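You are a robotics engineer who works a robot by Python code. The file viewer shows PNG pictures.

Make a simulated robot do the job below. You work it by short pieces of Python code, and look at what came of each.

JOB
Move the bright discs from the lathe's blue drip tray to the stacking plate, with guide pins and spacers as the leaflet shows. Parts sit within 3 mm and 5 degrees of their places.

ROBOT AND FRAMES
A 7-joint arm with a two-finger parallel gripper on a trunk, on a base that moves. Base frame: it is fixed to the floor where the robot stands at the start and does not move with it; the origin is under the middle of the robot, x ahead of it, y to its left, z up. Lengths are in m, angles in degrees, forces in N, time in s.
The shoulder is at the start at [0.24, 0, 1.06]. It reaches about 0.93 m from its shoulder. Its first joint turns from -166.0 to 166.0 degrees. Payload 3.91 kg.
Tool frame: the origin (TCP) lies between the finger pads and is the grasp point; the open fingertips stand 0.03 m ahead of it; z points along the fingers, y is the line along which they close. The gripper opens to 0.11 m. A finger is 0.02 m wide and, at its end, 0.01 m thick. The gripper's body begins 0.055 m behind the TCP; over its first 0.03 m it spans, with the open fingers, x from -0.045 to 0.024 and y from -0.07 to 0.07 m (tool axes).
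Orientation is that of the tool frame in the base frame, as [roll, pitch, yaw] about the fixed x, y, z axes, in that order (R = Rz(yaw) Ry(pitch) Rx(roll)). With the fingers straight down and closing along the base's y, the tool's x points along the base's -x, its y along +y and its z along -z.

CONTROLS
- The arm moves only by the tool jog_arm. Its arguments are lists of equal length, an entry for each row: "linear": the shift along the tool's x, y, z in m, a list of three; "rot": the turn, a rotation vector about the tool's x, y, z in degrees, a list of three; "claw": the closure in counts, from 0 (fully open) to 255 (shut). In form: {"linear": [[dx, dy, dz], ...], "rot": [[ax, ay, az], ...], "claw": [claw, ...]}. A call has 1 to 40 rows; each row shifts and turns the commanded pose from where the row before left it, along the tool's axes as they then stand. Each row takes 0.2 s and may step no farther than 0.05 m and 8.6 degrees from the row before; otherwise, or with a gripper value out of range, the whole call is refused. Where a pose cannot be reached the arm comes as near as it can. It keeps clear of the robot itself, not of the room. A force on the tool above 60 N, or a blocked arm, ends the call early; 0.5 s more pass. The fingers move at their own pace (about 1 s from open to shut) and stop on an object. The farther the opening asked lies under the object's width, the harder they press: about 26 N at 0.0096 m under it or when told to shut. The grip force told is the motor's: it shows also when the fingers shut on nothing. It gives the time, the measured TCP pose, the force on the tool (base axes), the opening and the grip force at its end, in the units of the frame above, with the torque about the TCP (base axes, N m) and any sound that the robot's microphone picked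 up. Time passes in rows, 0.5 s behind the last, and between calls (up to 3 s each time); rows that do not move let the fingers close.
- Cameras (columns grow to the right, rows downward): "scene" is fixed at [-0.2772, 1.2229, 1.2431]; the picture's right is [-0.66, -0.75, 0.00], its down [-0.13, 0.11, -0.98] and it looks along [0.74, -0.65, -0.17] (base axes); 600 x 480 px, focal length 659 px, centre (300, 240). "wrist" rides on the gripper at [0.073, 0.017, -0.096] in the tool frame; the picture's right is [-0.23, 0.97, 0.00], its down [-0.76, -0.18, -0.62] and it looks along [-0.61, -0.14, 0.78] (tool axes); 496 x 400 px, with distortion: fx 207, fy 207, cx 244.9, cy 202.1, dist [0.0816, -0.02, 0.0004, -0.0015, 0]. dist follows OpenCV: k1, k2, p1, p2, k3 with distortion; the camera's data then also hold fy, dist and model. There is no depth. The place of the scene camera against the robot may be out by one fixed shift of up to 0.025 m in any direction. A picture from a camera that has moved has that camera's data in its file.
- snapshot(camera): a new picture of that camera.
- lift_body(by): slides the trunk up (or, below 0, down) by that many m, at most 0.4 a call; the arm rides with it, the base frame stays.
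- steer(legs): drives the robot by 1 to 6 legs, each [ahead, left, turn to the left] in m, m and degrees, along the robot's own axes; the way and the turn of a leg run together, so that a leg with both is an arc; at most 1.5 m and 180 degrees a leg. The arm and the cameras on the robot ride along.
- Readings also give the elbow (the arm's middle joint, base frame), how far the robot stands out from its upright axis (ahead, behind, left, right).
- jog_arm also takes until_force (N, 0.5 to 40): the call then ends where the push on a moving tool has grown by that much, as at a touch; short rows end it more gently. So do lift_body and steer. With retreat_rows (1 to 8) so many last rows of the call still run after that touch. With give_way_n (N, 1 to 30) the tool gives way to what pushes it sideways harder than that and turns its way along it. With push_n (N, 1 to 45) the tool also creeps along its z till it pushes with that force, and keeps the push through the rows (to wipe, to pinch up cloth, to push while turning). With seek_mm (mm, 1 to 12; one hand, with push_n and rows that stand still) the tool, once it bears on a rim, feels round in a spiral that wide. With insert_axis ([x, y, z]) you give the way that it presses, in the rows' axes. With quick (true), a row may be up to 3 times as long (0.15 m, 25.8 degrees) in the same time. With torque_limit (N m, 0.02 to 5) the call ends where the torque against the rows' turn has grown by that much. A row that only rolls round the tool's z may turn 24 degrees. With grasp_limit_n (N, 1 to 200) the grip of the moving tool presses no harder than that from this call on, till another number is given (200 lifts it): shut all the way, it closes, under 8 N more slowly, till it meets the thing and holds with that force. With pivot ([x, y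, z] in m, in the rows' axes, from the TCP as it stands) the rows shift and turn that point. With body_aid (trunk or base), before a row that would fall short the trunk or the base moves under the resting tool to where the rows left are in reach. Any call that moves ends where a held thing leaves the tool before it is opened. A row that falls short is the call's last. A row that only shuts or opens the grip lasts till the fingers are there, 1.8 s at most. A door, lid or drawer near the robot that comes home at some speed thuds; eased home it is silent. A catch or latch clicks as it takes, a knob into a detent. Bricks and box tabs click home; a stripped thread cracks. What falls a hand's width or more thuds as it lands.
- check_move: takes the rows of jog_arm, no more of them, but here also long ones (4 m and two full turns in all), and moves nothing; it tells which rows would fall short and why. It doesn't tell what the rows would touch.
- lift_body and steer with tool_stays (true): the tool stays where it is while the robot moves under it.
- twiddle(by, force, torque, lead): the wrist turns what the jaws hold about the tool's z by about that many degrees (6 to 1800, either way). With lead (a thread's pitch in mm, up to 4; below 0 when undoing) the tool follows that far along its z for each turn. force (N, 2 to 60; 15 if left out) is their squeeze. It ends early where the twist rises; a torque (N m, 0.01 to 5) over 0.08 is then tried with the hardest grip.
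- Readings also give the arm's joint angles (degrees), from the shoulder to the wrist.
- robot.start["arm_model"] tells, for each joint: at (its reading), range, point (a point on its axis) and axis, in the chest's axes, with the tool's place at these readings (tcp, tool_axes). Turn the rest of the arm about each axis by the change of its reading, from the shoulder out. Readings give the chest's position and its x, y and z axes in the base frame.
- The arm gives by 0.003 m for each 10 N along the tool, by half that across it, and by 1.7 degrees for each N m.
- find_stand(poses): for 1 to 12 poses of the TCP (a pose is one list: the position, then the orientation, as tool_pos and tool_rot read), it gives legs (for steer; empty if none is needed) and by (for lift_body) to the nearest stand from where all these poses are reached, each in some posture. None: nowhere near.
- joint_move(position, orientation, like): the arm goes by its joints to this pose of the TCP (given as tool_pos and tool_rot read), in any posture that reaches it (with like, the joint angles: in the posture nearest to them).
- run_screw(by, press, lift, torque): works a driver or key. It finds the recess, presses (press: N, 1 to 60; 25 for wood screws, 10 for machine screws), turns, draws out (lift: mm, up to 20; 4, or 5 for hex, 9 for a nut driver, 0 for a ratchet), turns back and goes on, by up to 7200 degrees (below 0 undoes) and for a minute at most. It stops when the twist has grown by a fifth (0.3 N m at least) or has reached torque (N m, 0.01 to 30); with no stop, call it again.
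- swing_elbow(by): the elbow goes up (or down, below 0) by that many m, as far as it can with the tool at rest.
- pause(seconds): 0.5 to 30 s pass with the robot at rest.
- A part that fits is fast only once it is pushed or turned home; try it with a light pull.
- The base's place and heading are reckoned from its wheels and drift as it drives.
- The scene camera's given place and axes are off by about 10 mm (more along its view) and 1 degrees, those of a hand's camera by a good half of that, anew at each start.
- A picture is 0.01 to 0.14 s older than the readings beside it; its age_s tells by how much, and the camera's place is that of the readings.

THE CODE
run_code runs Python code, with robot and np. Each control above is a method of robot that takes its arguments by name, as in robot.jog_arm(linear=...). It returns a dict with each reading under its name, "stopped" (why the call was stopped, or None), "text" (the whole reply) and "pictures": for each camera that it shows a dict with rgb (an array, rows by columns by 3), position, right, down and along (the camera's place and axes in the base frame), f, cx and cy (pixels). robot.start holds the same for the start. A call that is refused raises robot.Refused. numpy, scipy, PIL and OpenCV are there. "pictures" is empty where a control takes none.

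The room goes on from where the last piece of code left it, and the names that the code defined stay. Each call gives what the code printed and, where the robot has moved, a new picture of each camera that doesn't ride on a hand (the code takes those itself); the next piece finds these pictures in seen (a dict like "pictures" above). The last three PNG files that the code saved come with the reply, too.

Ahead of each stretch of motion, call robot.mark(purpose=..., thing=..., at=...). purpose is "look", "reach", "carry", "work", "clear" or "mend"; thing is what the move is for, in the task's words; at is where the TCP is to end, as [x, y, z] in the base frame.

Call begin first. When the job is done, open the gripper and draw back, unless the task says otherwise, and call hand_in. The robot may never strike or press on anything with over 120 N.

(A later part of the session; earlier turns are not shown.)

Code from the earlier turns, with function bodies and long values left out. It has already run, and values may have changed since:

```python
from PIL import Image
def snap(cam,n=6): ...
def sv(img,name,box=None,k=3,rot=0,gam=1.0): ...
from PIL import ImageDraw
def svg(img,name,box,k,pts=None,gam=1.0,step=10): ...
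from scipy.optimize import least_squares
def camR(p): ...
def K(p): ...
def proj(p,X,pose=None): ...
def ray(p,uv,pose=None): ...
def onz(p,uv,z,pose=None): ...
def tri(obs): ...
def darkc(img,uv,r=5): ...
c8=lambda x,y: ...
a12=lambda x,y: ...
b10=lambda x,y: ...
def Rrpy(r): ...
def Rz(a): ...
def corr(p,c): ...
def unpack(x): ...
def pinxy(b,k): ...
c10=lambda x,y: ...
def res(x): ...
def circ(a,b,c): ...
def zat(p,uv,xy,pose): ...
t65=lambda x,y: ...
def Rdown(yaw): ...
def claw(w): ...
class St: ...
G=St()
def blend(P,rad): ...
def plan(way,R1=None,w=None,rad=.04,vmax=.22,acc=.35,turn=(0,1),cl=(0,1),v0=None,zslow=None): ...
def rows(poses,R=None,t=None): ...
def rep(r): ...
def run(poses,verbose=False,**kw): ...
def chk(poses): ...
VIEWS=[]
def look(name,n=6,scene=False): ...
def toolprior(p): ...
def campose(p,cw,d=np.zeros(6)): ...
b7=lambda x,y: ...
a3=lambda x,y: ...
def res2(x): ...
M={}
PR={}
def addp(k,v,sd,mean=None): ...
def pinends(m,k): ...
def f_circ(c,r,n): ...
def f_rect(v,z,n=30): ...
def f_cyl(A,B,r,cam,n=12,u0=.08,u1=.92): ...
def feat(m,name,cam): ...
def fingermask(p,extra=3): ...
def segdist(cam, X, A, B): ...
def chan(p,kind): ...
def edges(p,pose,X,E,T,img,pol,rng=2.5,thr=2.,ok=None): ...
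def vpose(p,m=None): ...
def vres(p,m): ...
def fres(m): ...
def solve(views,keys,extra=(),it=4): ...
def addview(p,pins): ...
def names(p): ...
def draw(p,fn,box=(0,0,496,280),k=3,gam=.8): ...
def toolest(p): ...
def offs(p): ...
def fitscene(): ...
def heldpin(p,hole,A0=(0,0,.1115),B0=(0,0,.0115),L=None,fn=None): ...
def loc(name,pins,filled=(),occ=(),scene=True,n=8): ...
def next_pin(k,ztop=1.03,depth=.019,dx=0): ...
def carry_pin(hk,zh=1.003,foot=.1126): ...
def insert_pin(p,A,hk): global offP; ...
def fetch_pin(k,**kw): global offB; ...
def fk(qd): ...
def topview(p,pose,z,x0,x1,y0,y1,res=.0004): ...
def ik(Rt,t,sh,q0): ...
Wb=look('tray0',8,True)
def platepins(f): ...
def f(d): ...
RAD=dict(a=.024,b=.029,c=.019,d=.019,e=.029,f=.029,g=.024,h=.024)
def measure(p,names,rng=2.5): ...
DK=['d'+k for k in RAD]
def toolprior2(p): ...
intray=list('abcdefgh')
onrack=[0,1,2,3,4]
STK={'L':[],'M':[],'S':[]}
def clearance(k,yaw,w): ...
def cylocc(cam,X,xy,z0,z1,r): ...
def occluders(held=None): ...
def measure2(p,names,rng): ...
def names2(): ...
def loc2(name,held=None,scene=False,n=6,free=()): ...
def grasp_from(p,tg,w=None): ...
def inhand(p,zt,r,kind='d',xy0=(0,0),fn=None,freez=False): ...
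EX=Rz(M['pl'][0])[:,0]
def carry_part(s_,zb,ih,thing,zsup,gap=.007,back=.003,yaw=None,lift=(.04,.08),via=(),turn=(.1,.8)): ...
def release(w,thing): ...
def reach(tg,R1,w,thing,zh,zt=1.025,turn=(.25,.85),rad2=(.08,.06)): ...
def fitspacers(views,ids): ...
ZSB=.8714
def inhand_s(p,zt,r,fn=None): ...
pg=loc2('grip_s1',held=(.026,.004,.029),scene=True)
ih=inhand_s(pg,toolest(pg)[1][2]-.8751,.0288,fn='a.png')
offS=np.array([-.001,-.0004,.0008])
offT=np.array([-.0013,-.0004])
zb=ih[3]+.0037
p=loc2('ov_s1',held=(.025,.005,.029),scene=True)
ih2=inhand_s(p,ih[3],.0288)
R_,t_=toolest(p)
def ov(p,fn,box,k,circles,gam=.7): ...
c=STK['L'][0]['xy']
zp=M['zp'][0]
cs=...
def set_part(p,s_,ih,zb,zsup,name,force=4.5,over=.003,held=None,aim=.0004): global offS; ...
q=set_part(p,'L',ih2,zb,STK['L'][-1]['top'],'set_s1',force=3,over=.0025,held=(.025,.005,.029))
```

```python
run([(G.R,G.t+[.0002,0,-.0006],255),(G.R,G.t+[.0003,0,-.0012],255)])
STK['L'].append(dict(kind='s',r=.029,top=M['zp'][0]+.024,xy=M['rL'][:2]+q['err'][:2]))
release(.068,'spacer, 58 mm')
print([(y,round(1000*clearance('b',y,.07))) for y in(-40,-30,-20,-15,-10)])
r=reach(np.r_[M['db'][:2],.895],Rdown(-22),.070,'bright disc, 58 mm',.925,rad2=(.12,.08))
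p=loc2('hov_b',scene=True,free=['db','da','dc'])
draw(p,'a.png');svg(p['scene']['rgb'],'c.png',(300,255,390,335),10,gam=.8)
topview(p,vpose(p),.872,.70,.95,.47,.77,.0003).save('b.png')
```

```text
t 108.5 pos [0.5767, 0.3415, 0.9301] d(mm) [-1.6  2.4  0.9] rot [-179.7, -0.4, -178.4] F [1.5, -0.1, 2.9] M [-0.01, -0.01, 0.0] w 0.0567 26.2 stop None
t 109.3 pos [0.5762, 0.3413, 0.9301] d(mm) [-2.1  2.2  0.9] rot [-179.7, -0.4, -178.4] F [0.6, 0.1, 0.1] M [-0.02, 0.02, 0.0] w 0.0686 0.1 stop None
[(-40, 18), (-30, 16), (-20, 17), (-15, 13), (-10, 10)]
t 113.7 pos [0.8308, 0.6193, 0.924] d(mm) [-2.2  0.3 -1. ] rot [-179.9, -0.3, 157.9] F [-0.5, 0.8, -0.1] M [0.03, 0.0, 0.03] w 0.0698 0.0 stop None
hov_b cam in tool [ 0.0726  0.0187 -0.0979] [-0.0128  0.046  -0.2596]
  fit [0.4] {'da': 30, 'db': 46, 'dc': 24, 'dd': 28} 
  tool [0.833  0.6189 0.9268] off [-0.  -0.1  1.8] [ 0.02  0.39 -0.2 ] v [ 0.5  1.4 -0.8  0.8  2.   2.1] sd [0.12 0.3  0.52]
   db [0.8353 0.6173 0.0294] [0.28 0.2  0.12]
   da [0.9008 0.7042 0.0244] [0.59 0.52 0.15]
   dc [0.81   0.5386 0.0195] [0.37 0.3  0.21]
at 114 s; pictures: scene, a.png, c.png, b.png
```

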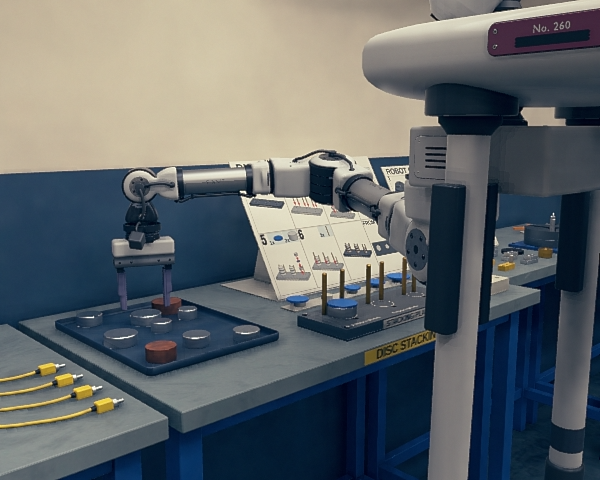

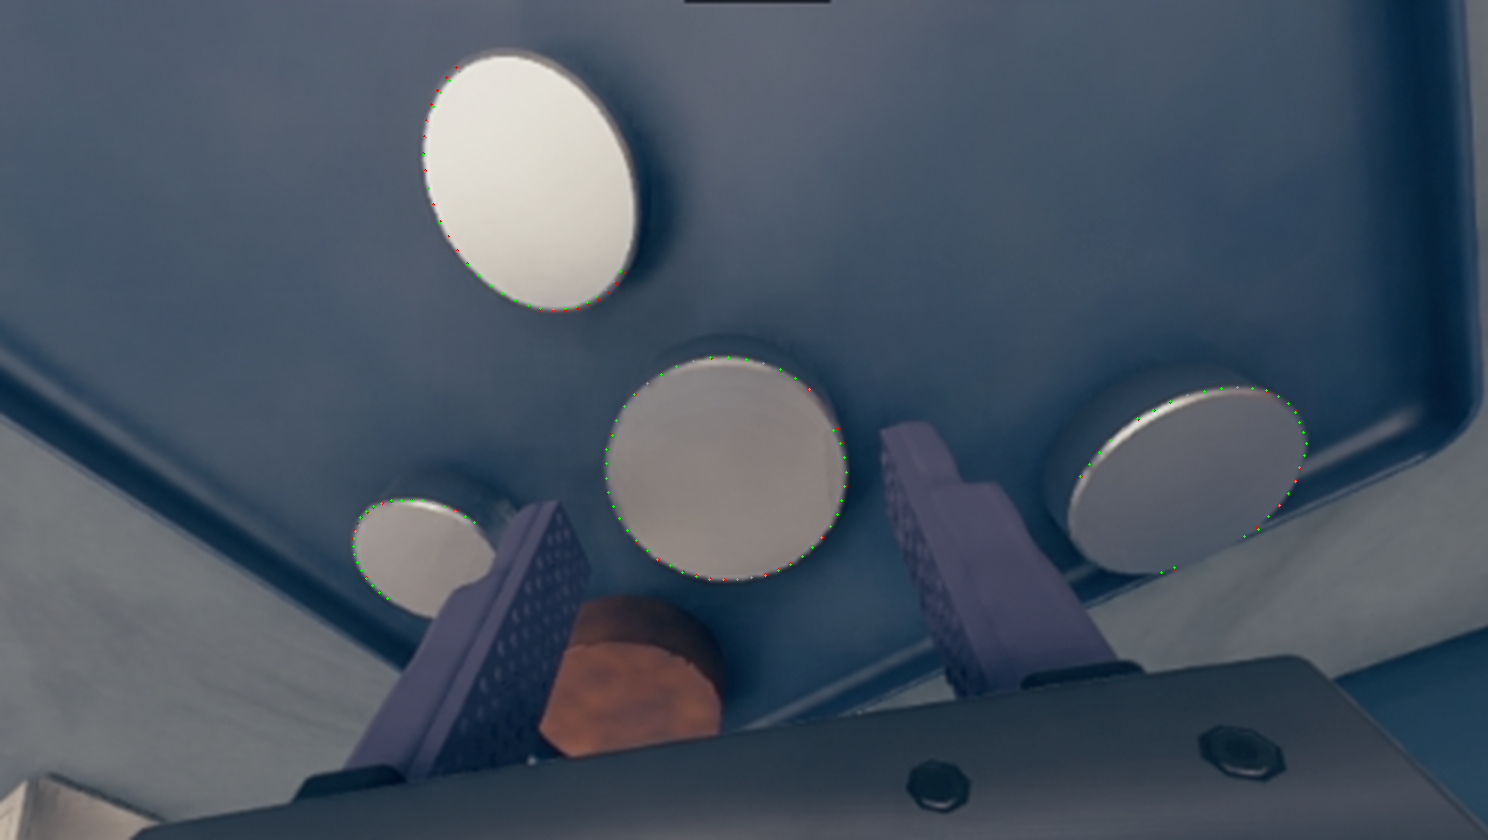

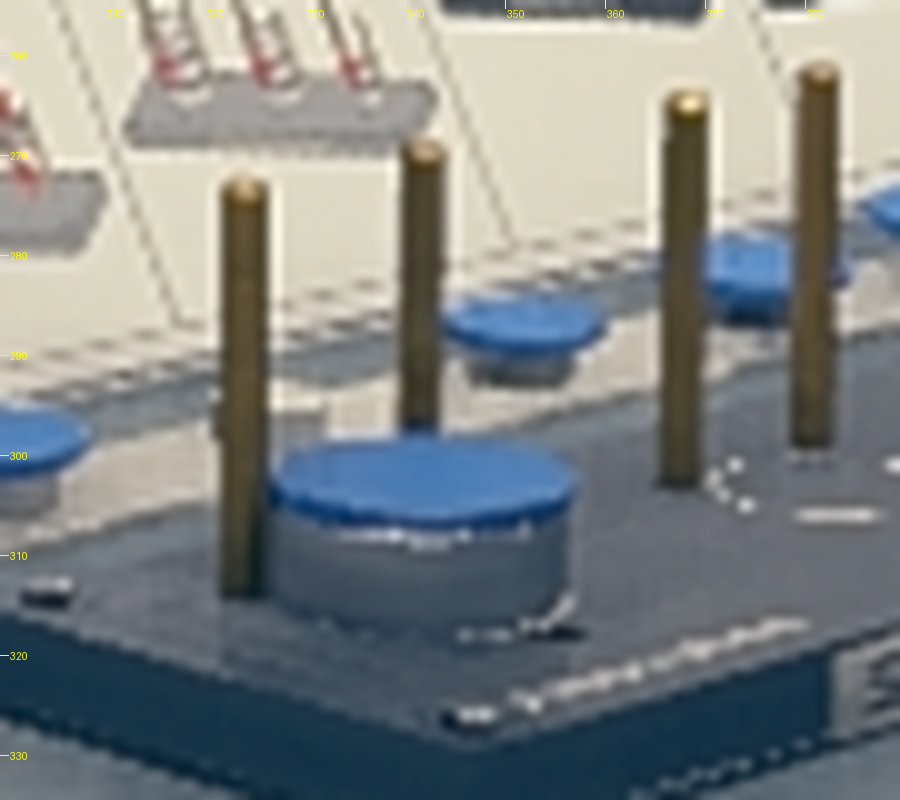

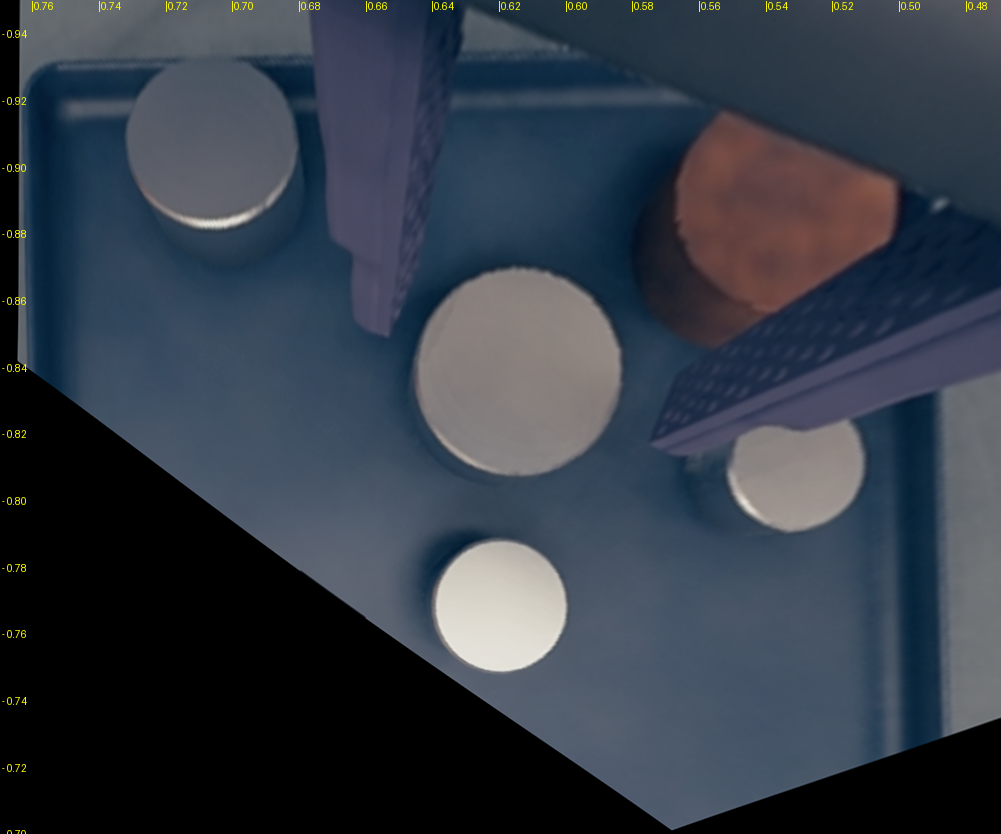

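```python
def chan(p,kind):
    f=p['f32']
    return {'g':lambda:f.mean(2),'lg':lambda:60*np.log(f[...,0]+8),'rb':lambda:f[...,0]-f[...,2],'br':lambda:f[...,2]-f[...,0]}[kind]()
import inspect
def measure2(p,names,rng):
    pose=vpose(p);cam=pose[1];p['mask']=fingermask(p);p['ms']={}
    for nm in names:
        X,E,T=feat(M,nm,cam);ok=np.ones(len(X),bool);t=nm[0]
        for k,(xy,z0,z1,r_) in p['occ2'].items():
            if k==nm or (t=='t' and k[1:]==nm[1:]): continue
            ok&=~cylocc(cam,X,xy,z0,z1+.001,r_+.002)
        toward=((cam-X)[:,:2]*E[:,:2]).sum(1)/np.linalg.norm((cam-X)[:,:2],axis=1)
        if t=='h': a=('g',1,4)
        elif t=='r': a=('g','ridge',5)
        elif t=='s': a=('br',-1,8); ok&=toward<.1
        elif t=='d': a=('lg',-1,6)
        elif nm=='pl': a=('g',0,3)
        elif nm=='bl': a=('g',-1,4)
        elif t=='p': a=('rb',-1,4)
        elif t=='t': a=('rb',-1,4); ok&=toward<-.3
        if not ok.any(): continue
        r_=edges(p,pose,X,E,T,chan(p,a[0]),a[1],rng,a[2],ok)
        if len(r_[0])>=3: p['ms'][nm]=r_
for k in RAD: M['d'+k][2]=RAD[k]+.0002;PR['d'+k]=(M['d'+k].copy(),np.array([.003,.003,.0001]))
he=[v for v in VIEWS if v['name']=='hov_e'][0]
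Wb['occ2']={};Wb['names']=names(Wb)+DK
VT=[Wb,he,p]
for rng in(3,2,1.5):
    for v in VT: measure2(v,v['names'],rng)
    SD,q_=solve(VT,['v'+v['name'] for v in VT]+['zd']+DK,it=2)
print(q_)
for k in SD: print(k,M[k],(SD[k]*1000).round(2))
print(toolest(p)[1],offs(p))
```

```text
[0.3, 0.39, 0.44]
vtray0 [ 0.0007  0.001  -0.0035  0.0008 -0.003  -0.0005] [0.63 0.86 0.59 0.24 0.16 0.24]
vhov_e [-0.0009 -0.0015  0.0009  0.0006  0.0013 -0.0006] [1.07 0.96 0.72 0.23 0.2  0.22]
vhov_b [ 0.0008  0.0026  0.0038 -0.0002  0.0009  0.0009] [1.28 1.33 1.47 0.32 0.27 0.31]
zd [0.8805] [0.27]
da [0.8977 0.7028 0.0242] [0.48 0.37 0.08]
db [0.8337 0.6169 0.0292] [0.35 0.23 0.06]
dc [0.8085 0.5391 0.0192] [0.31 0.21 0.06]
dd [0.7682 0.6217 0.0191] [0.3  0.21 0.04]
de [0.7256 0.5315 0.0292] [0.23 0.18 0.05]
df [0.748  0.713  0.0293] [0.36 0.34 0.07]
dg [0.6574 0.6169 0.0241] [0.24 0.21 0.05]
dh [0.6216 0.5358 0.0241] [0.17 0.16 0.04]
[0.832  0.6177 0.9256] (array([-0.001 , -0.0013,  0.0006]), array([0.0366, 0.4599, 0.0639]))
at 114 s; pictures: none, as the robot has not moved
```

```python
def grip_disc(k,name):
    global pg
    intray.remove(k)
    pg=loc2(name,held=(.015,.02,RAD[k]))
    w=G.last['grip_width'];assert abs(w+.001-2*RAD[k])<.002,w
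    return inhand(pg,.0152,RAD[k],freez=True)
def hover_part(s_,ih,zb,zsup,name,kind,fn='a.png'):
    hd=(ih[3]-.001,.021 if kind=='d' else .005,ih[2])
    p=loc2(name,held=hd,scene=True)
    ih2=inhand(p,ih[3],ih[2],xy0=ih[:2]) if kind=='d' else inhand_s(p,ih[3],ih[2])
    R_,t_=toolest(p);print('part-ring',1000*(t_+R_@np.array([ih2[0],ih2[1],zb])-np.r_[M['r'+s_][:2],zsup]))
    draw(p,fn);svg(p['scene']['rgb'],'c.png',(310,250,430,335),9,gam=.8)
    return p,ih2,hd
r=grasp_from(p,np.r_[M['db'][:2],.895])
ih=grip_disc('b','grip_b');zb=ih[3]+.019
offS=np.array([-.001,0,.001])
r=carry_part('L',zb,ih,'bright disc, 58 mm',STK['L'][-1]['top'],gap=.007,back=.002,lift=(.1,.14))
p,ih2,hd=hover_part('L',ih,zb,STK['L'][-1]['top'],'ov_b','d')
```

```text
t 115.7 pos [0.833, 0.6214, 0.8954] d(mm) [-1.4  3.6  1. ] rot [-179.8, -0.3, 158.1] F [-0.3, 0.6, -0.2] M [0.03, 0.02, -0.02] w 0.0568 25.9 stop None
grip_b cam in tool [ 0.074   0.0157 -0.0959] [ 0.0027 -0.0596 -0.0365]
  fit [0.39] {'da': 31, 'dc': 27, 'dd': 42} 
  tool [0.833  0.6172 0.8948] off [-1.4 -0.6  0.4] [0.01 0.47 0.06] v [ 1.5  2.3  2.3 -0.2 -0.6 -0.3] sd [0.04 0.04 0.05]
  in hand (mm) x,y,r,z [-0.6  -0.09 29.01 13.94] n 50 med 0.22
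t 120.5 pos [0.5754, 0.3412, 0.9429] d(mm) [-0.1  2.5  0.6] rot [-179.8, -0.2, -178.2] F [0.2, 0.8, -4.4] M [0.0, 0.06, 0.0] w 0.0568 25.1 stop None
ov_b cam in tool [ 0.0737  0.0172 -0.0968] [ 0.0333 -0.0181 -0.0732]
  fit [0.24] {'hLf': 9, 'hMf': 14, 'rM': 37, 'rS': 8, 'pl': 38, 'dh': 13} 
  tool [0.5751 0.3379 0.9431] off [-0.3 -0.8  0.8] [-0.18  0.2   0.09] v [ 0.3  0.1 -1.5 -0.  -0.9  0.1] sd [0.09 0.08 0.06]
  in hand (mm) x,y,r,z [-0.59 -0.1  28.98 13.94] n 47 med 0.32
part-ring [-1.4711 -0.9259  6.79  ]
at 121 s; pictures: scene, a.png, c.png
```

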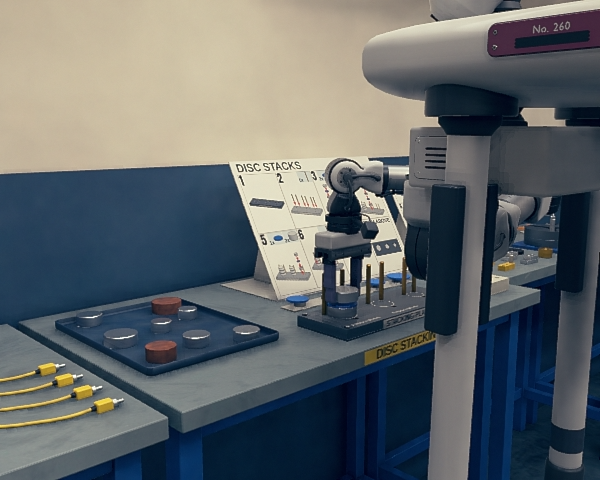

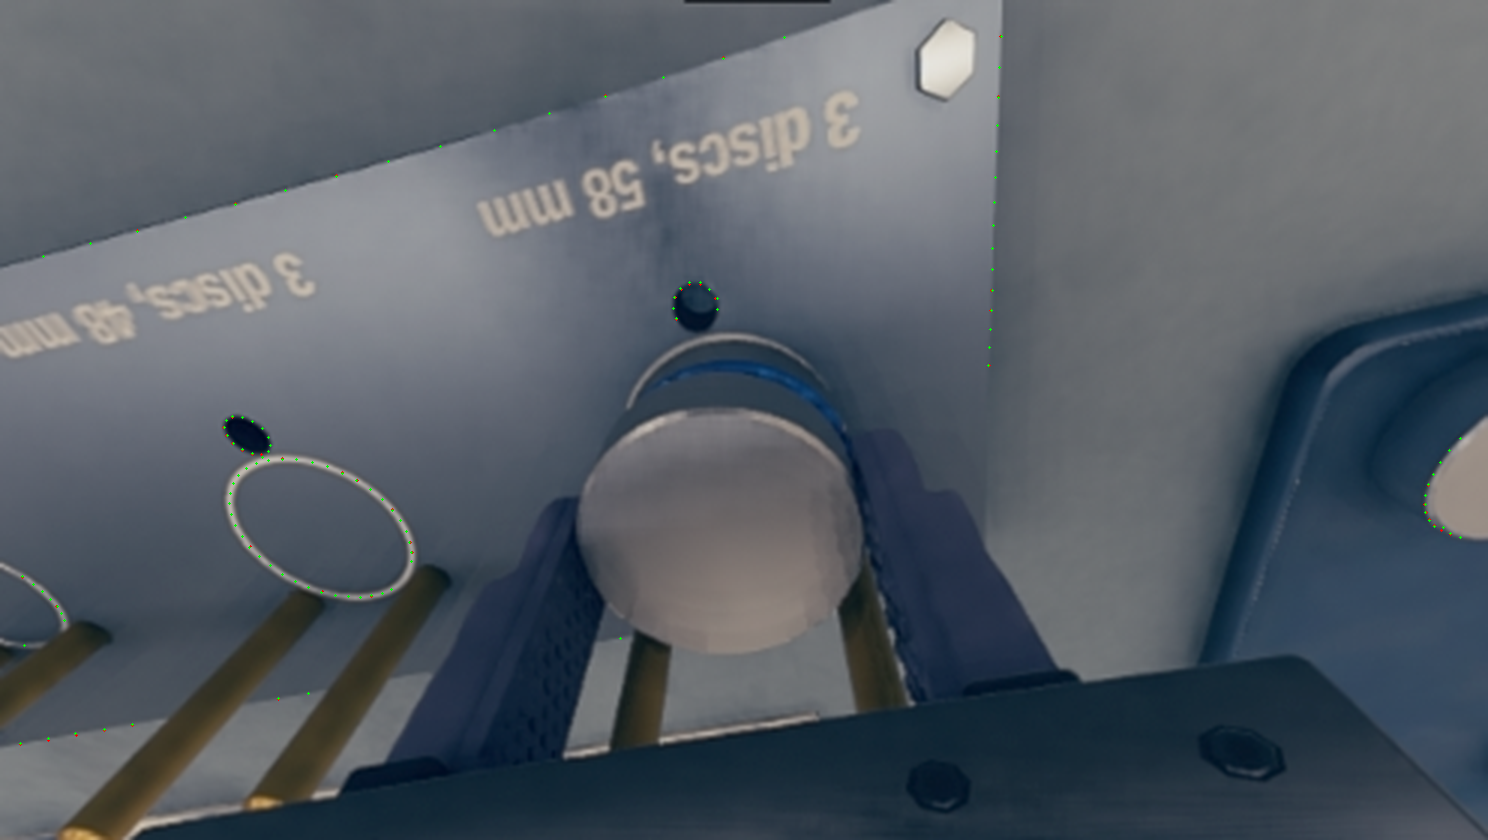

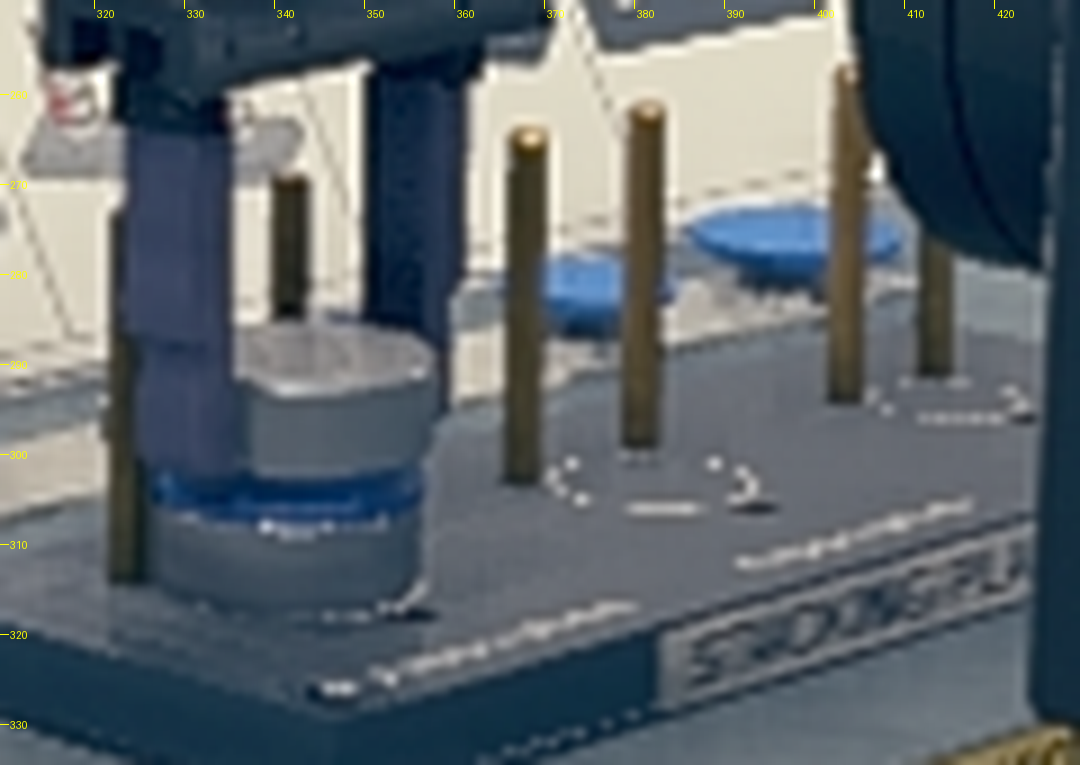

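```python
def frontarc(p,s_,z,r,chn,pol,rng=3.5,span=1.0):
    """centre of a stacked part from the arc of its rim that faces the camera"""
    po=vpose(p);x=M['r'+s_][:2].copy();pp=dict(p);pp['mask']=fingermask(p,2)
    def F(x):
        a=np.linspace(-span,span,25)+np.arctan2(*(po[1][:2]-M['r'+s_][:2])[[1,0]]);E=np.stack([np.cos(a),np.sin(a),0*a],1);return np.r_[x,z]+r*E,E,np.cross([0,0,1.],E)
    for g in(rng,1.5):
        X,E,T=F(x);idx,uv,n=edges(pp,po,X,E,T,chan(p,chn),pol,g,3)
        o=least_squares(lambda x:((proj(p,F(x)[0][idx],po)-uv)*n).sum(1)/.4,x,x_scale=.001,loss='cauchy');x=o.x
    return (1000*(x-M['r'+s_][:2])).round(1),len(idx)
print('spacer offset',frontarc(p,'L',M['zp'][0]+.0203,.0288,'br',-1,span=.7))
q=set_part(p,'L',ih2,zb,STK['L'][-1]['top'],'set_b',force=5,over=.003,held=hd)
svg(snap('scene',2)['rgb'],'c.png',(300,255,390,335),10,gam=.8)
ov(q,'a.png',(185,85,300,215),8,[(np.r_[M['rL'][:2],zp+z_],.029,c_) for z_,c_ in((.001,(0,255,0)),(.02,(255,255,0)),(.025,(255,0,0)),(.043,(0,255,255)))])
```

```text
spacer offset (array([0. , 0.1]), 25)
  move [ 2.5  0.7 -6.8]
t 122.7 pos [0.5774, 0.3402, 0.9366] d(mm) [-0.6  0.8  3.6] rot [-179.8, -0.3, -178.4] F [-0.3, 0.2, -2.6] M [0.03, 0.04, 0.01] w 0.0568 25.6 stop stopped in row 8: the force on the tool changed by as much as was asked; the commanded pose now lies on the row's line, as far along as the tool got
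set_b cam in tool [ 0.0742  0.0172 -0.0973] [-0.144   0.0889 -0.2252]
  fit [0.31] {'hLf': 9, 'hMf': 14, 'rM': 37, 'rS': 5, 'pl': 37, 'dh': 10} 
  tool [0.5766 0.3385 0.9374] off [-1.4 -0.9  4.3] [-0.16  0.23  0.07] v [ 1.   0.5  0.  -0.4  0.6  0.3] sd [0.08 0.08 0.07]
  part-ring [-0.  -0.3  1. ]
at 123 s; pictures: scene, c.png, a.png
```

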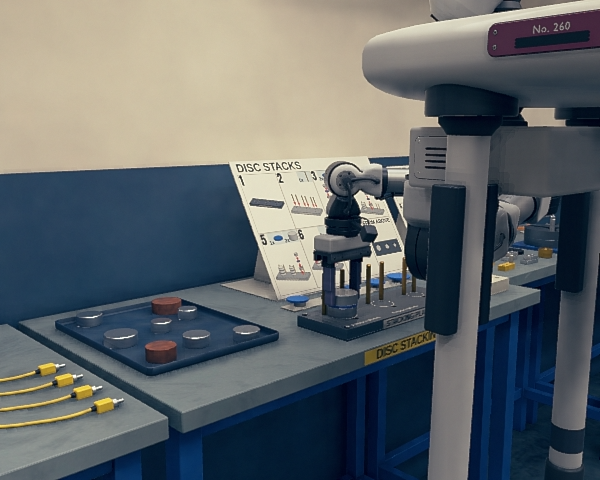

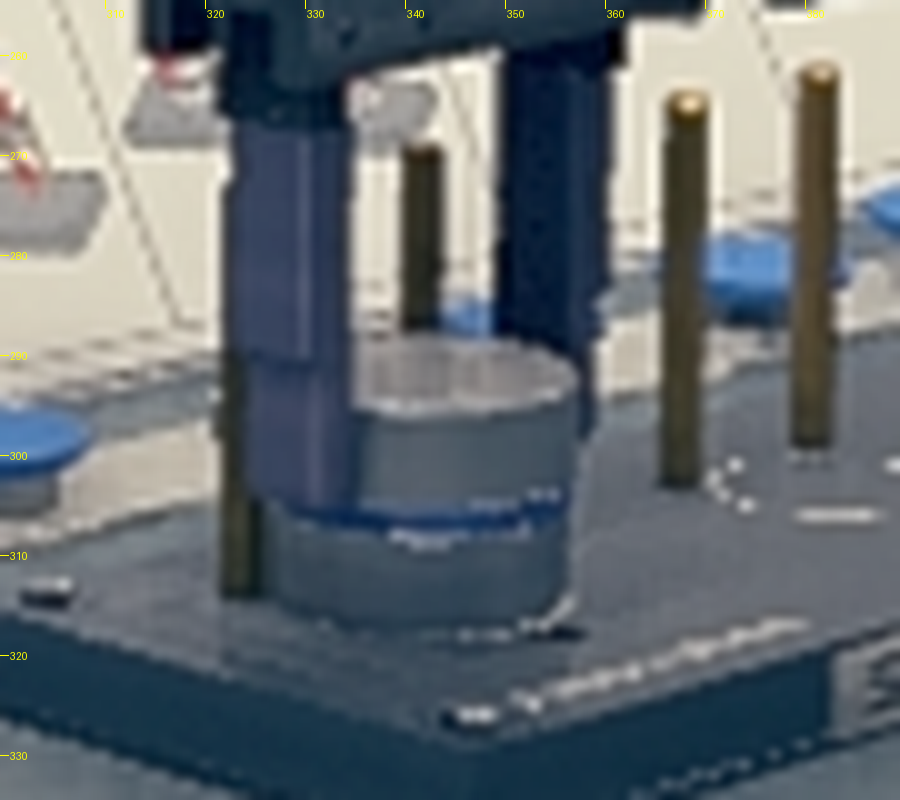

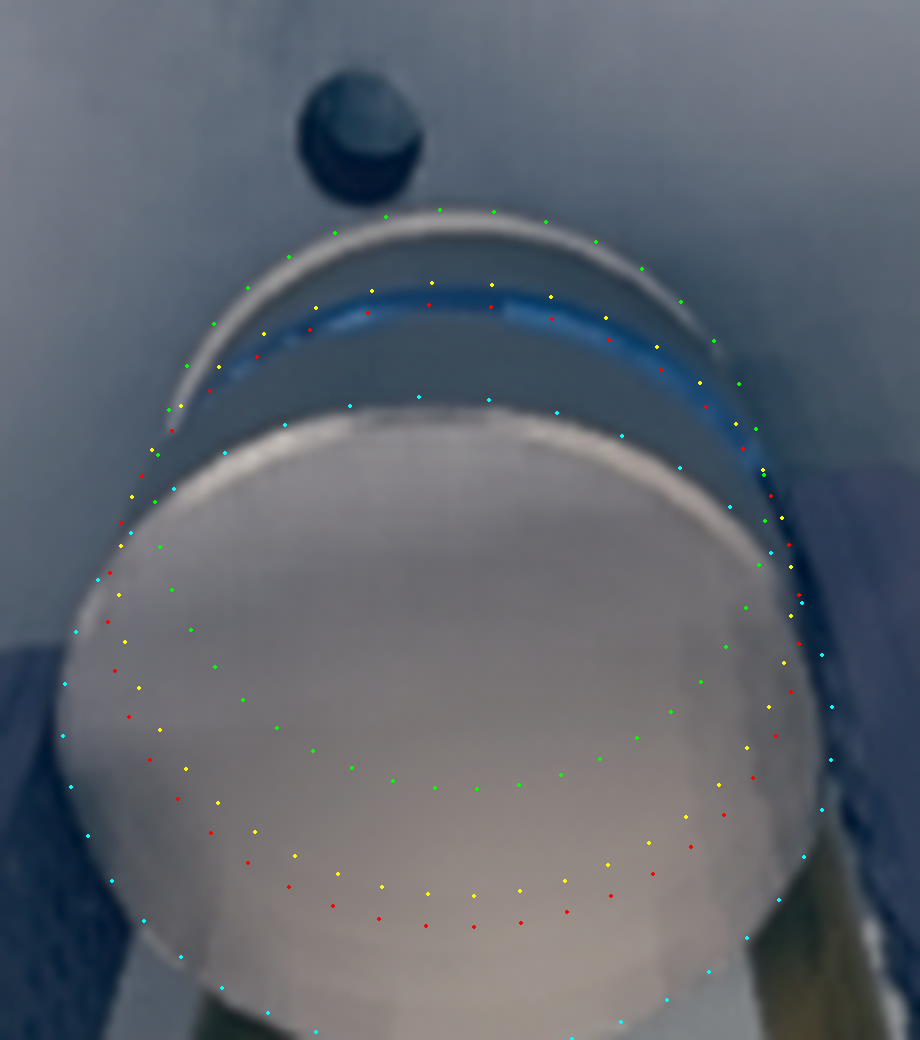

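```python
STK['L'].append(dict(kind='d',r=.029,top=M['zp'][0]+.0445,xy=M['rL'][:2]+q['err'][:2]))
def release(w,thing,dz=-.0006):
    robot.mark(purpose='clear',thing=thing,at=[G.t[0],G.t[1],1.02])
    t=G.t+[0,0,dz]
    return run(([(G.R,t,255)] if dz else [])+[(G.R,t,claw(w))])
release(.068,'bright disc, 58 mm')
r=reach(np.r_[M['s4'][:2],.902],Rdown(-28),.070,'spacer, 58 mm',.916,rad2=(.07,.06),turn=(.15,.7))
print(r['joint angles'])
p=loc2('hov_s4',scene=True,n=8)
draw(p,'a.png');svg(p['scene']['rgb'],'c.png',(300,255,390,335),10,gam=.8)
```

```text
t 123.3 pos [0.5777, 0.3408, 0.9363] d(mm) [-0.3  1.4  0.3] rot [-179.8, -0.3, -178.4] F [-0.3, -0.6, 0.5] M [0.0, 0.03, 0.02] w 0.0681 0.2 stop None
t 127.7 pos [0.7399, -0.0202, 0.9152] d(mm) [ 0.8  2.4 -0.8] rot [-179.8, -0.3, 152.2] F [-0.7, -0.7, 0.0] M [-0.02, 0.01, 0.02] w 0.0703 0.0 stop None
[77.4, 96.1, -89.3, 67.2, -84.9, 93.4, -162.3]
hov_s4 cam in tool [ 0.0734  0.017  -0.0974] [ 0.0174 -0.114  -0.1465]
  fit [0.23] {'bl': 15, 's3': 17, 's4': 24} 
  tool [ 0.7376 -0.0227  0.9157] off [-1.6 -0.1 -0.3] [-0.17  0.38  0.12] v [-1.5  0.   1.2 -1.5  0.5  0.1] sd [0.1  0.09 0.11]
at 128 s; pictures: scene, a.png, c.png
```

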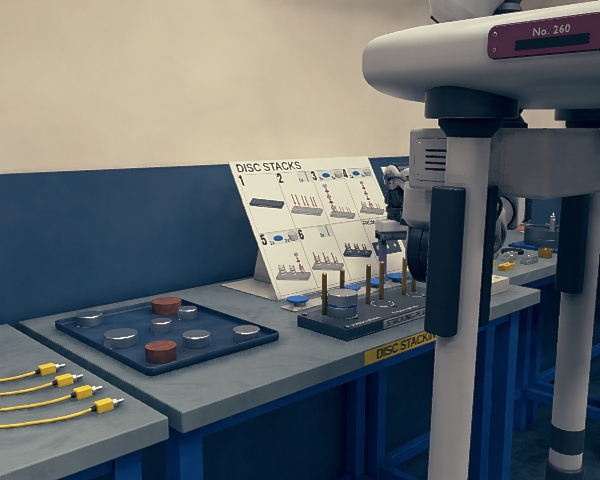

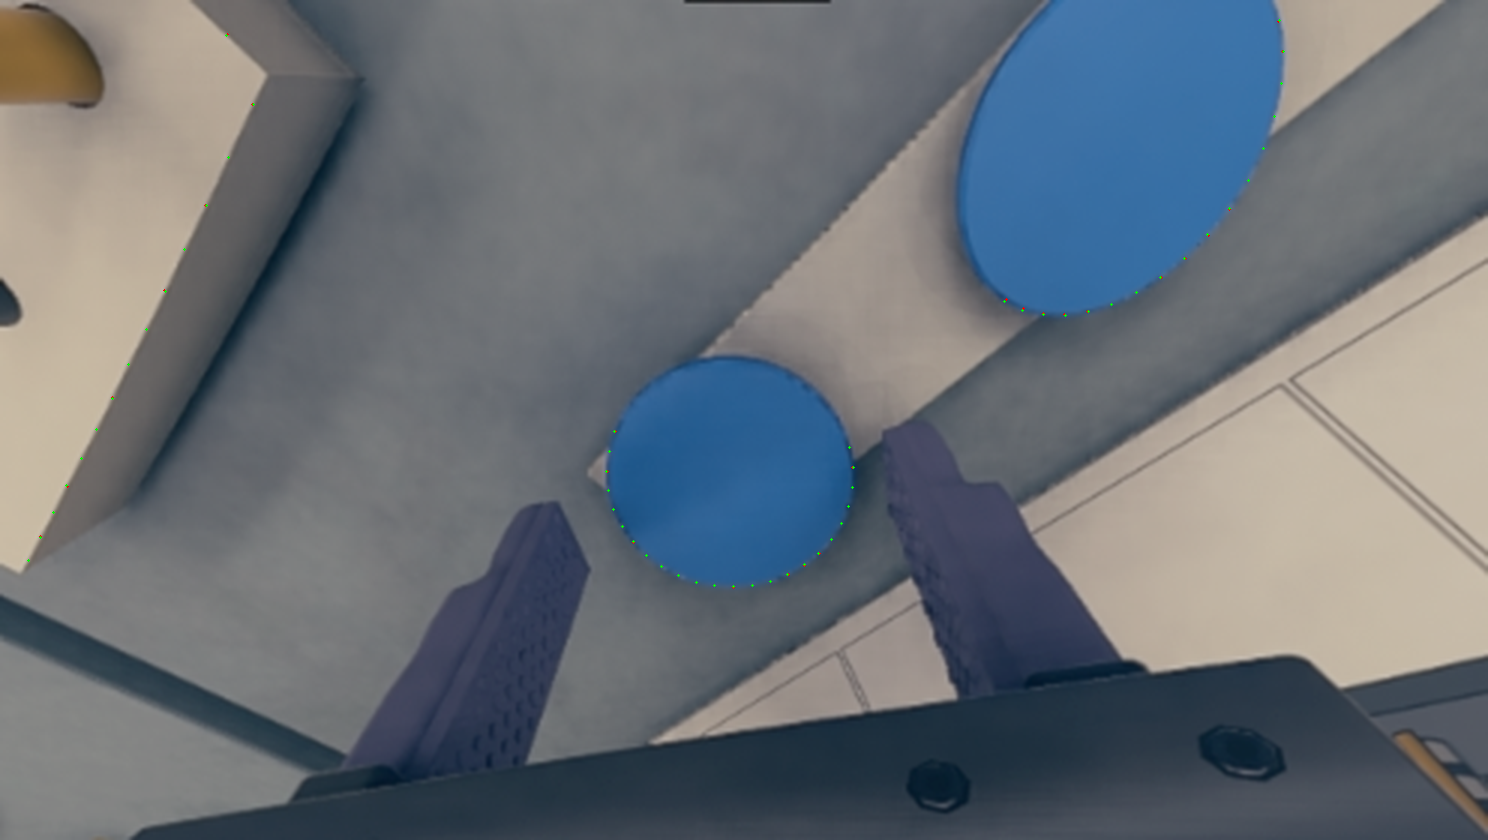

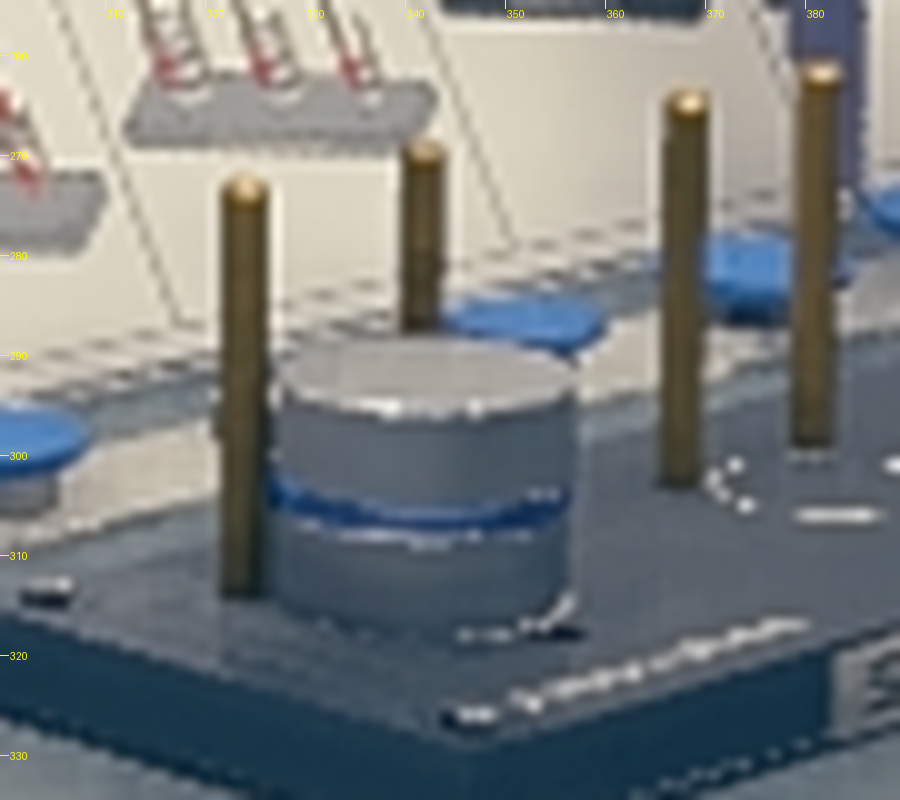

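```python
SR={0:.0238,1:.0288,2:.0188,3:.0238,4:.0288}
def grip_spacer(i):
    global pg
    onrack.remove(i)
    pg=loc2('grip_s%d'%i,held=(.026,.005,SR[i]))
    w=G.last['grip_width'];assert abs(w+.001-2*SR[i])<.0025,w
    return inhand_s(pg,toolest(pg)[1][2]-.8751,SR[i],fn='b.png')
r=grasp_from(p,np.r_[M['s4'][:2],ZSB+.0306])
ih=grip_spacer(4);zb=ih[3]+.0037
assert .0255<ih[3]<.028
r=carry_part('L',zb,ih,'spacer, 58 mm',STK['L'][-1]['top'],gap=.007,back=.002,lift=(.09,.08),turn=(.3,.85))
p,ih2,hd=hover_part('L',ih,zb,STK['L'][-1]['top'],'ov_s4','s')
```

```text
t 129.7 pos [0.7404, -0.0195, 0.9023] d(mm) [0.2 3.1 0. ] rot [-179.7, -0.3, 152.1] F [0.2, 0.0, 0.4] M [0.04, 0.01, 0.0] w 0.0566 25.9 stop None
grip_s4 cam in tool [ 0.0724  0.0163 -0.0976] [ 0.0234  0.0839 -0.1849]
  fit [0.21] {'bl': 10, 's3': 16} 
  tool [ 0.7383 -0.0225  0.9026] off [-1.9  0.1  0.3] [-0.14  0.4   0.08] v [-0.5  0.2  1.  -1.5  0.4 -0.2] sd [0.1  0.11 0.16]
  in hand (mm) x,y,z [-0.95 -0.31 27.55] n 54 med 0.26
t 134.4 pos [0.5749, 0.3422, 0.9621] d(mm) [-0.4  2.9  0.9] rot [-179.9, -0.1, -178.3] F [-0.1, 0.1, -0.2] M [0.02, -0.02, 0.02] w 0.0566 26.1 stop None
ov_s4 cam in tool [ 0.0735  0.0159 -0.0972] [ 0.0229 -0.0367 -0.0485]
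  fit [0.22] {'hLf': 9, 'hMf': 14, 'rM': 37, 'rS': 17, 'pl': 42, 'dh': 24} 
  tool [0.5744 0.3397 0.9619] off [-0.9  0.4  0.7] [-0.05  0.16  0.02] v [ 0.7  1.2 -0.7 -0.4  0.5 -0.6] sd [0.12 0.09 0.06]
  in hand (mm) x,y,z [-0.94 -0.18 27.6 ] n 53 med 0.51
part-ring [-1.8334  0.8621  6.7646]
at 134 s; pictures: scene, b.png, a.png, c.png
```

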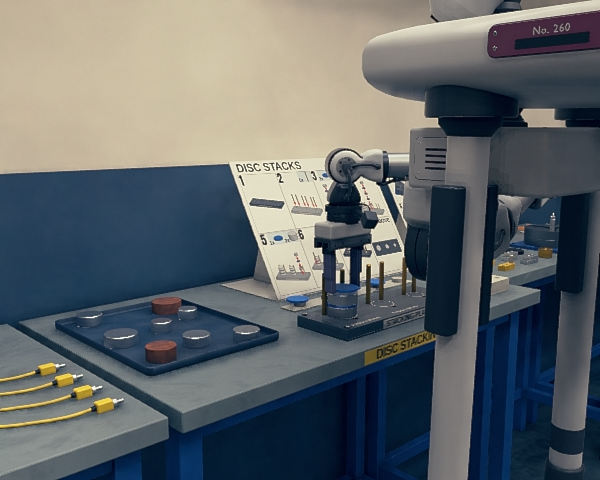

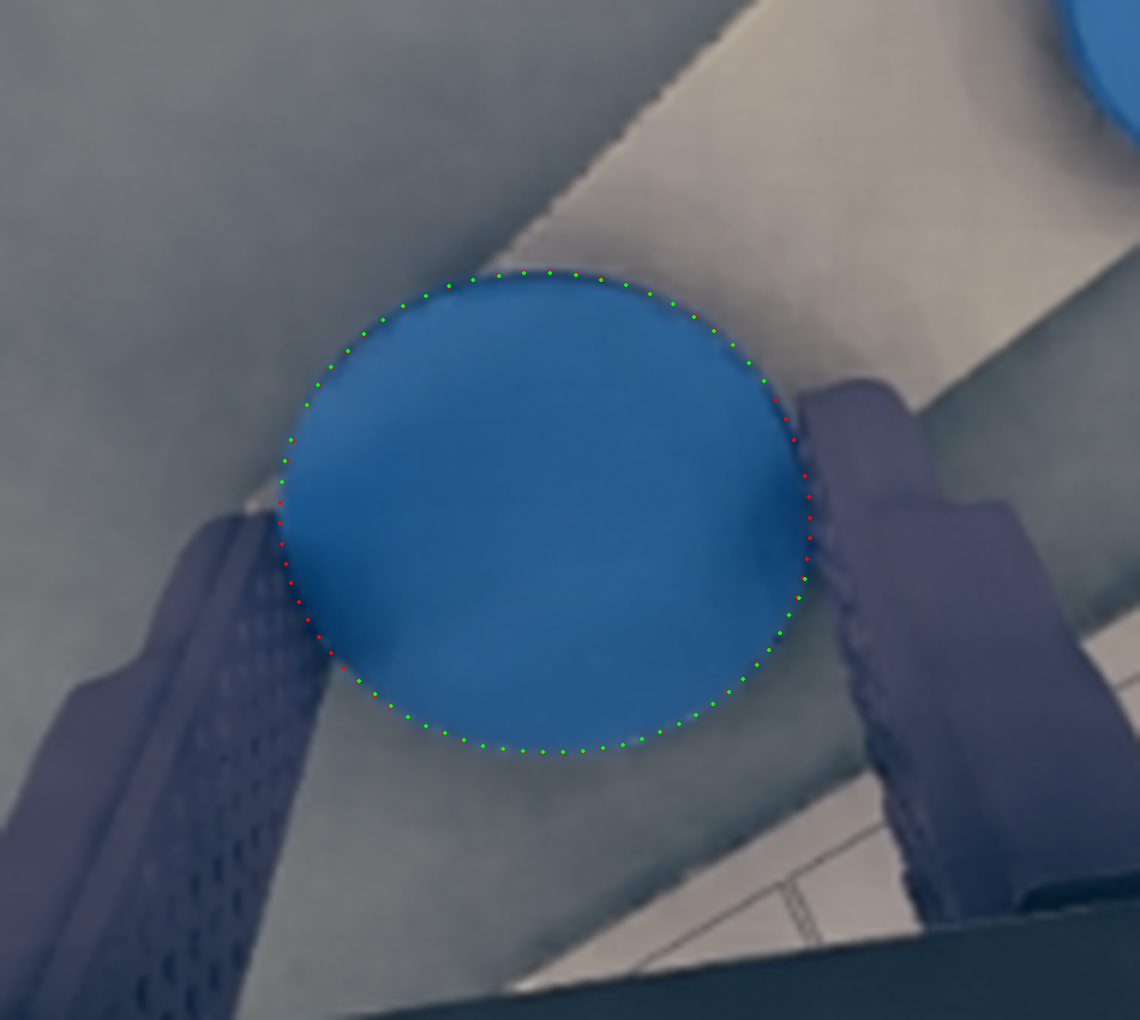

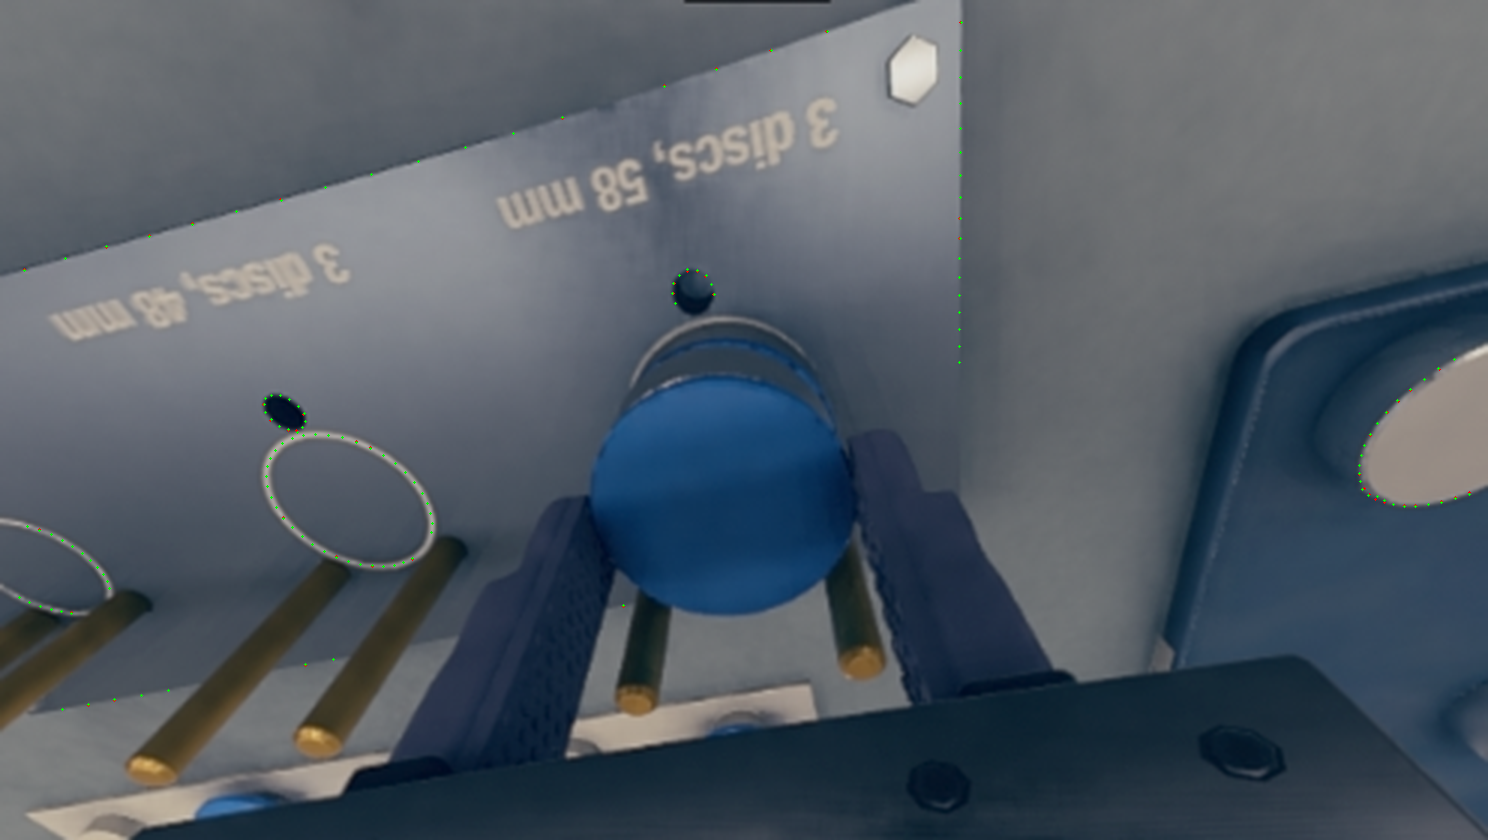

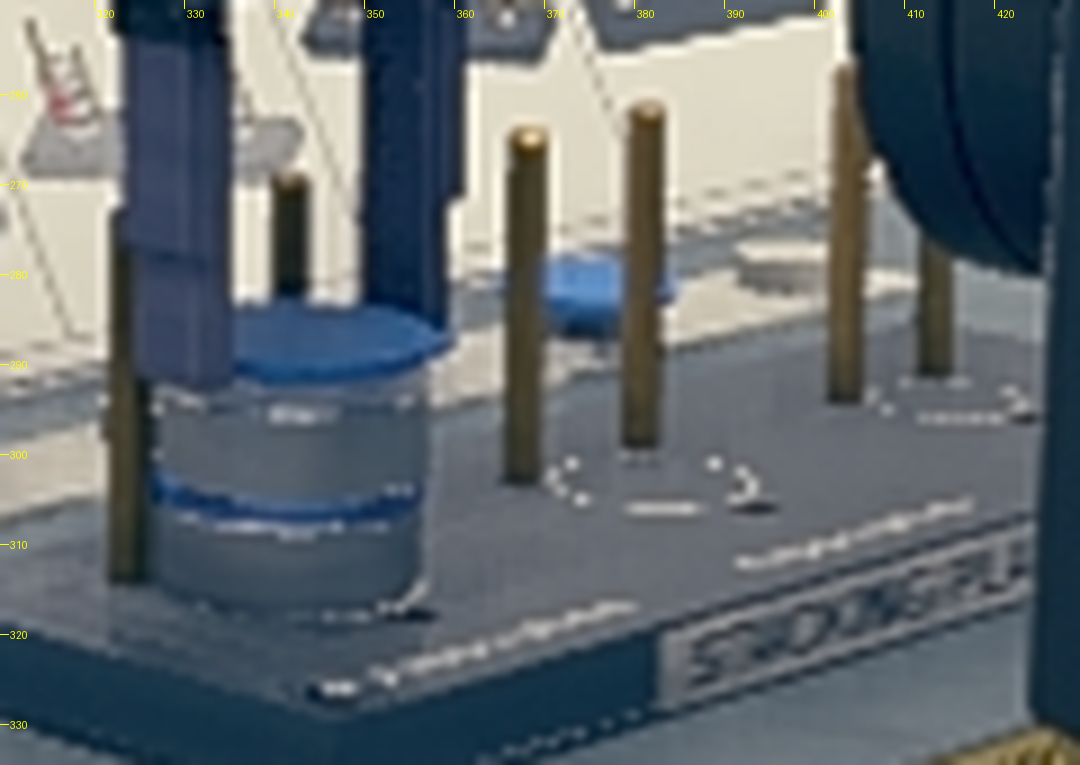

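```python
q=set_part(p,'L',ih2,zb,STK['L'][-1]['top'],'set_s4',force=3,over=.0025,held=hd)
svg(snap('scene',2)['rgb'],'b.png',(300,255,390,335),10,gam=.8)
assert np.hypot(*q['err'][:2])<.0013 and abs(q['err'][2])<.002 and q['err'][0]>-.0007
STK['L'].append(dict(kind='s',r=.029,top=M['zp'][0]+.0485,xy=M['rL'][:2]+q['err'][:2]))
release(.068,'spacer, 58 mm',dz=0)
r=reach(np.r_[M['df'][:2],.895],Rdown(-65),.070,'bright disc, 58 mm',.925,rad2=(.12,.08),turn=(.15,.85))
p=loc2('hov_f',scene=True,free=['df'])
draw(p,'a.png');svg(p['scene']['rgb'],'c.png',(300,255,390,335),10,gam=.8)
```

```text
move [ 2.5 -0.3 -6.8]
t 136.1 pos [0.5779, 0.3416, 0.9569] d(mm) [0.1 2.6 4.9] rot [-179.9, -0.1, -178.4] F [-0.3, -0.3, 0.8] M [-0.01, 0.01, 0.02] w 0.0566 26.5 stop stopped in row 6: the force on the tool changed by as much as was asked; the commanded pose now lies on the row's line, as far along as the tool got
set_s4 cam in tool [ 0.073   0.0162 -0.0958] [-0.0062 -0.0617 -0.1218]
  fit [0.26] {'hLf': 9, 'hMf': 14, 'rM': 37, 'rS': 14, 'pl': 41, 'dh': 20} 
  tool [0.5773 0.3386 0.9567] off [-0.5 -0.4  4.7] [-0.06  0.16 -0.02] v [ 1.2  1.3 -0.1 -0.7 -0.1  0.1] sd [0.11 0.09 0.06]
  part-ring [ 1.1 -0.2  1.5]
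t 136.9 pos [0.5779, 0.3416, 0.9569] d(mm) [0.1 2.6 0.9] rot [-179.9, -0.1, -178.4] F [0.1, 0.2, 0.1] M [-0.02, 0.01, -0.02] w 0.0682 0.1 stop None
t 141.8 pos [0.7444, 0.7141, 0.924] d(mm) [-3.6  1.1 -1. ] rot [-179.7, -0.1, 115.3] F [0.1, 0.1, 0.1] M [0.03, 0.01, 0.01] w 0.0695 0.2 stop None
hov_f cam in tool [ 0.0727  0.0182 -0.0967] [ 0.0598 -0.0306  0.1205]
  fit [0.31] {'da': 20, 'dd': 18, 'df': 48, 'dg': 15} 
  tool [0.7474 0.7122 0.9248] off [-0.6 -0.8 -0.2] [-0.04  0.18  0.2 ] v [-0.4 -1.2  2.2  1.2  1.1  0.8] sd [0.21 0.14 0.12]
   df [0.7477 0.7125 0.0292] [0.18 0.13 0.05]
at 142 s; pictures: scene, b.png, a.png, c.png
```

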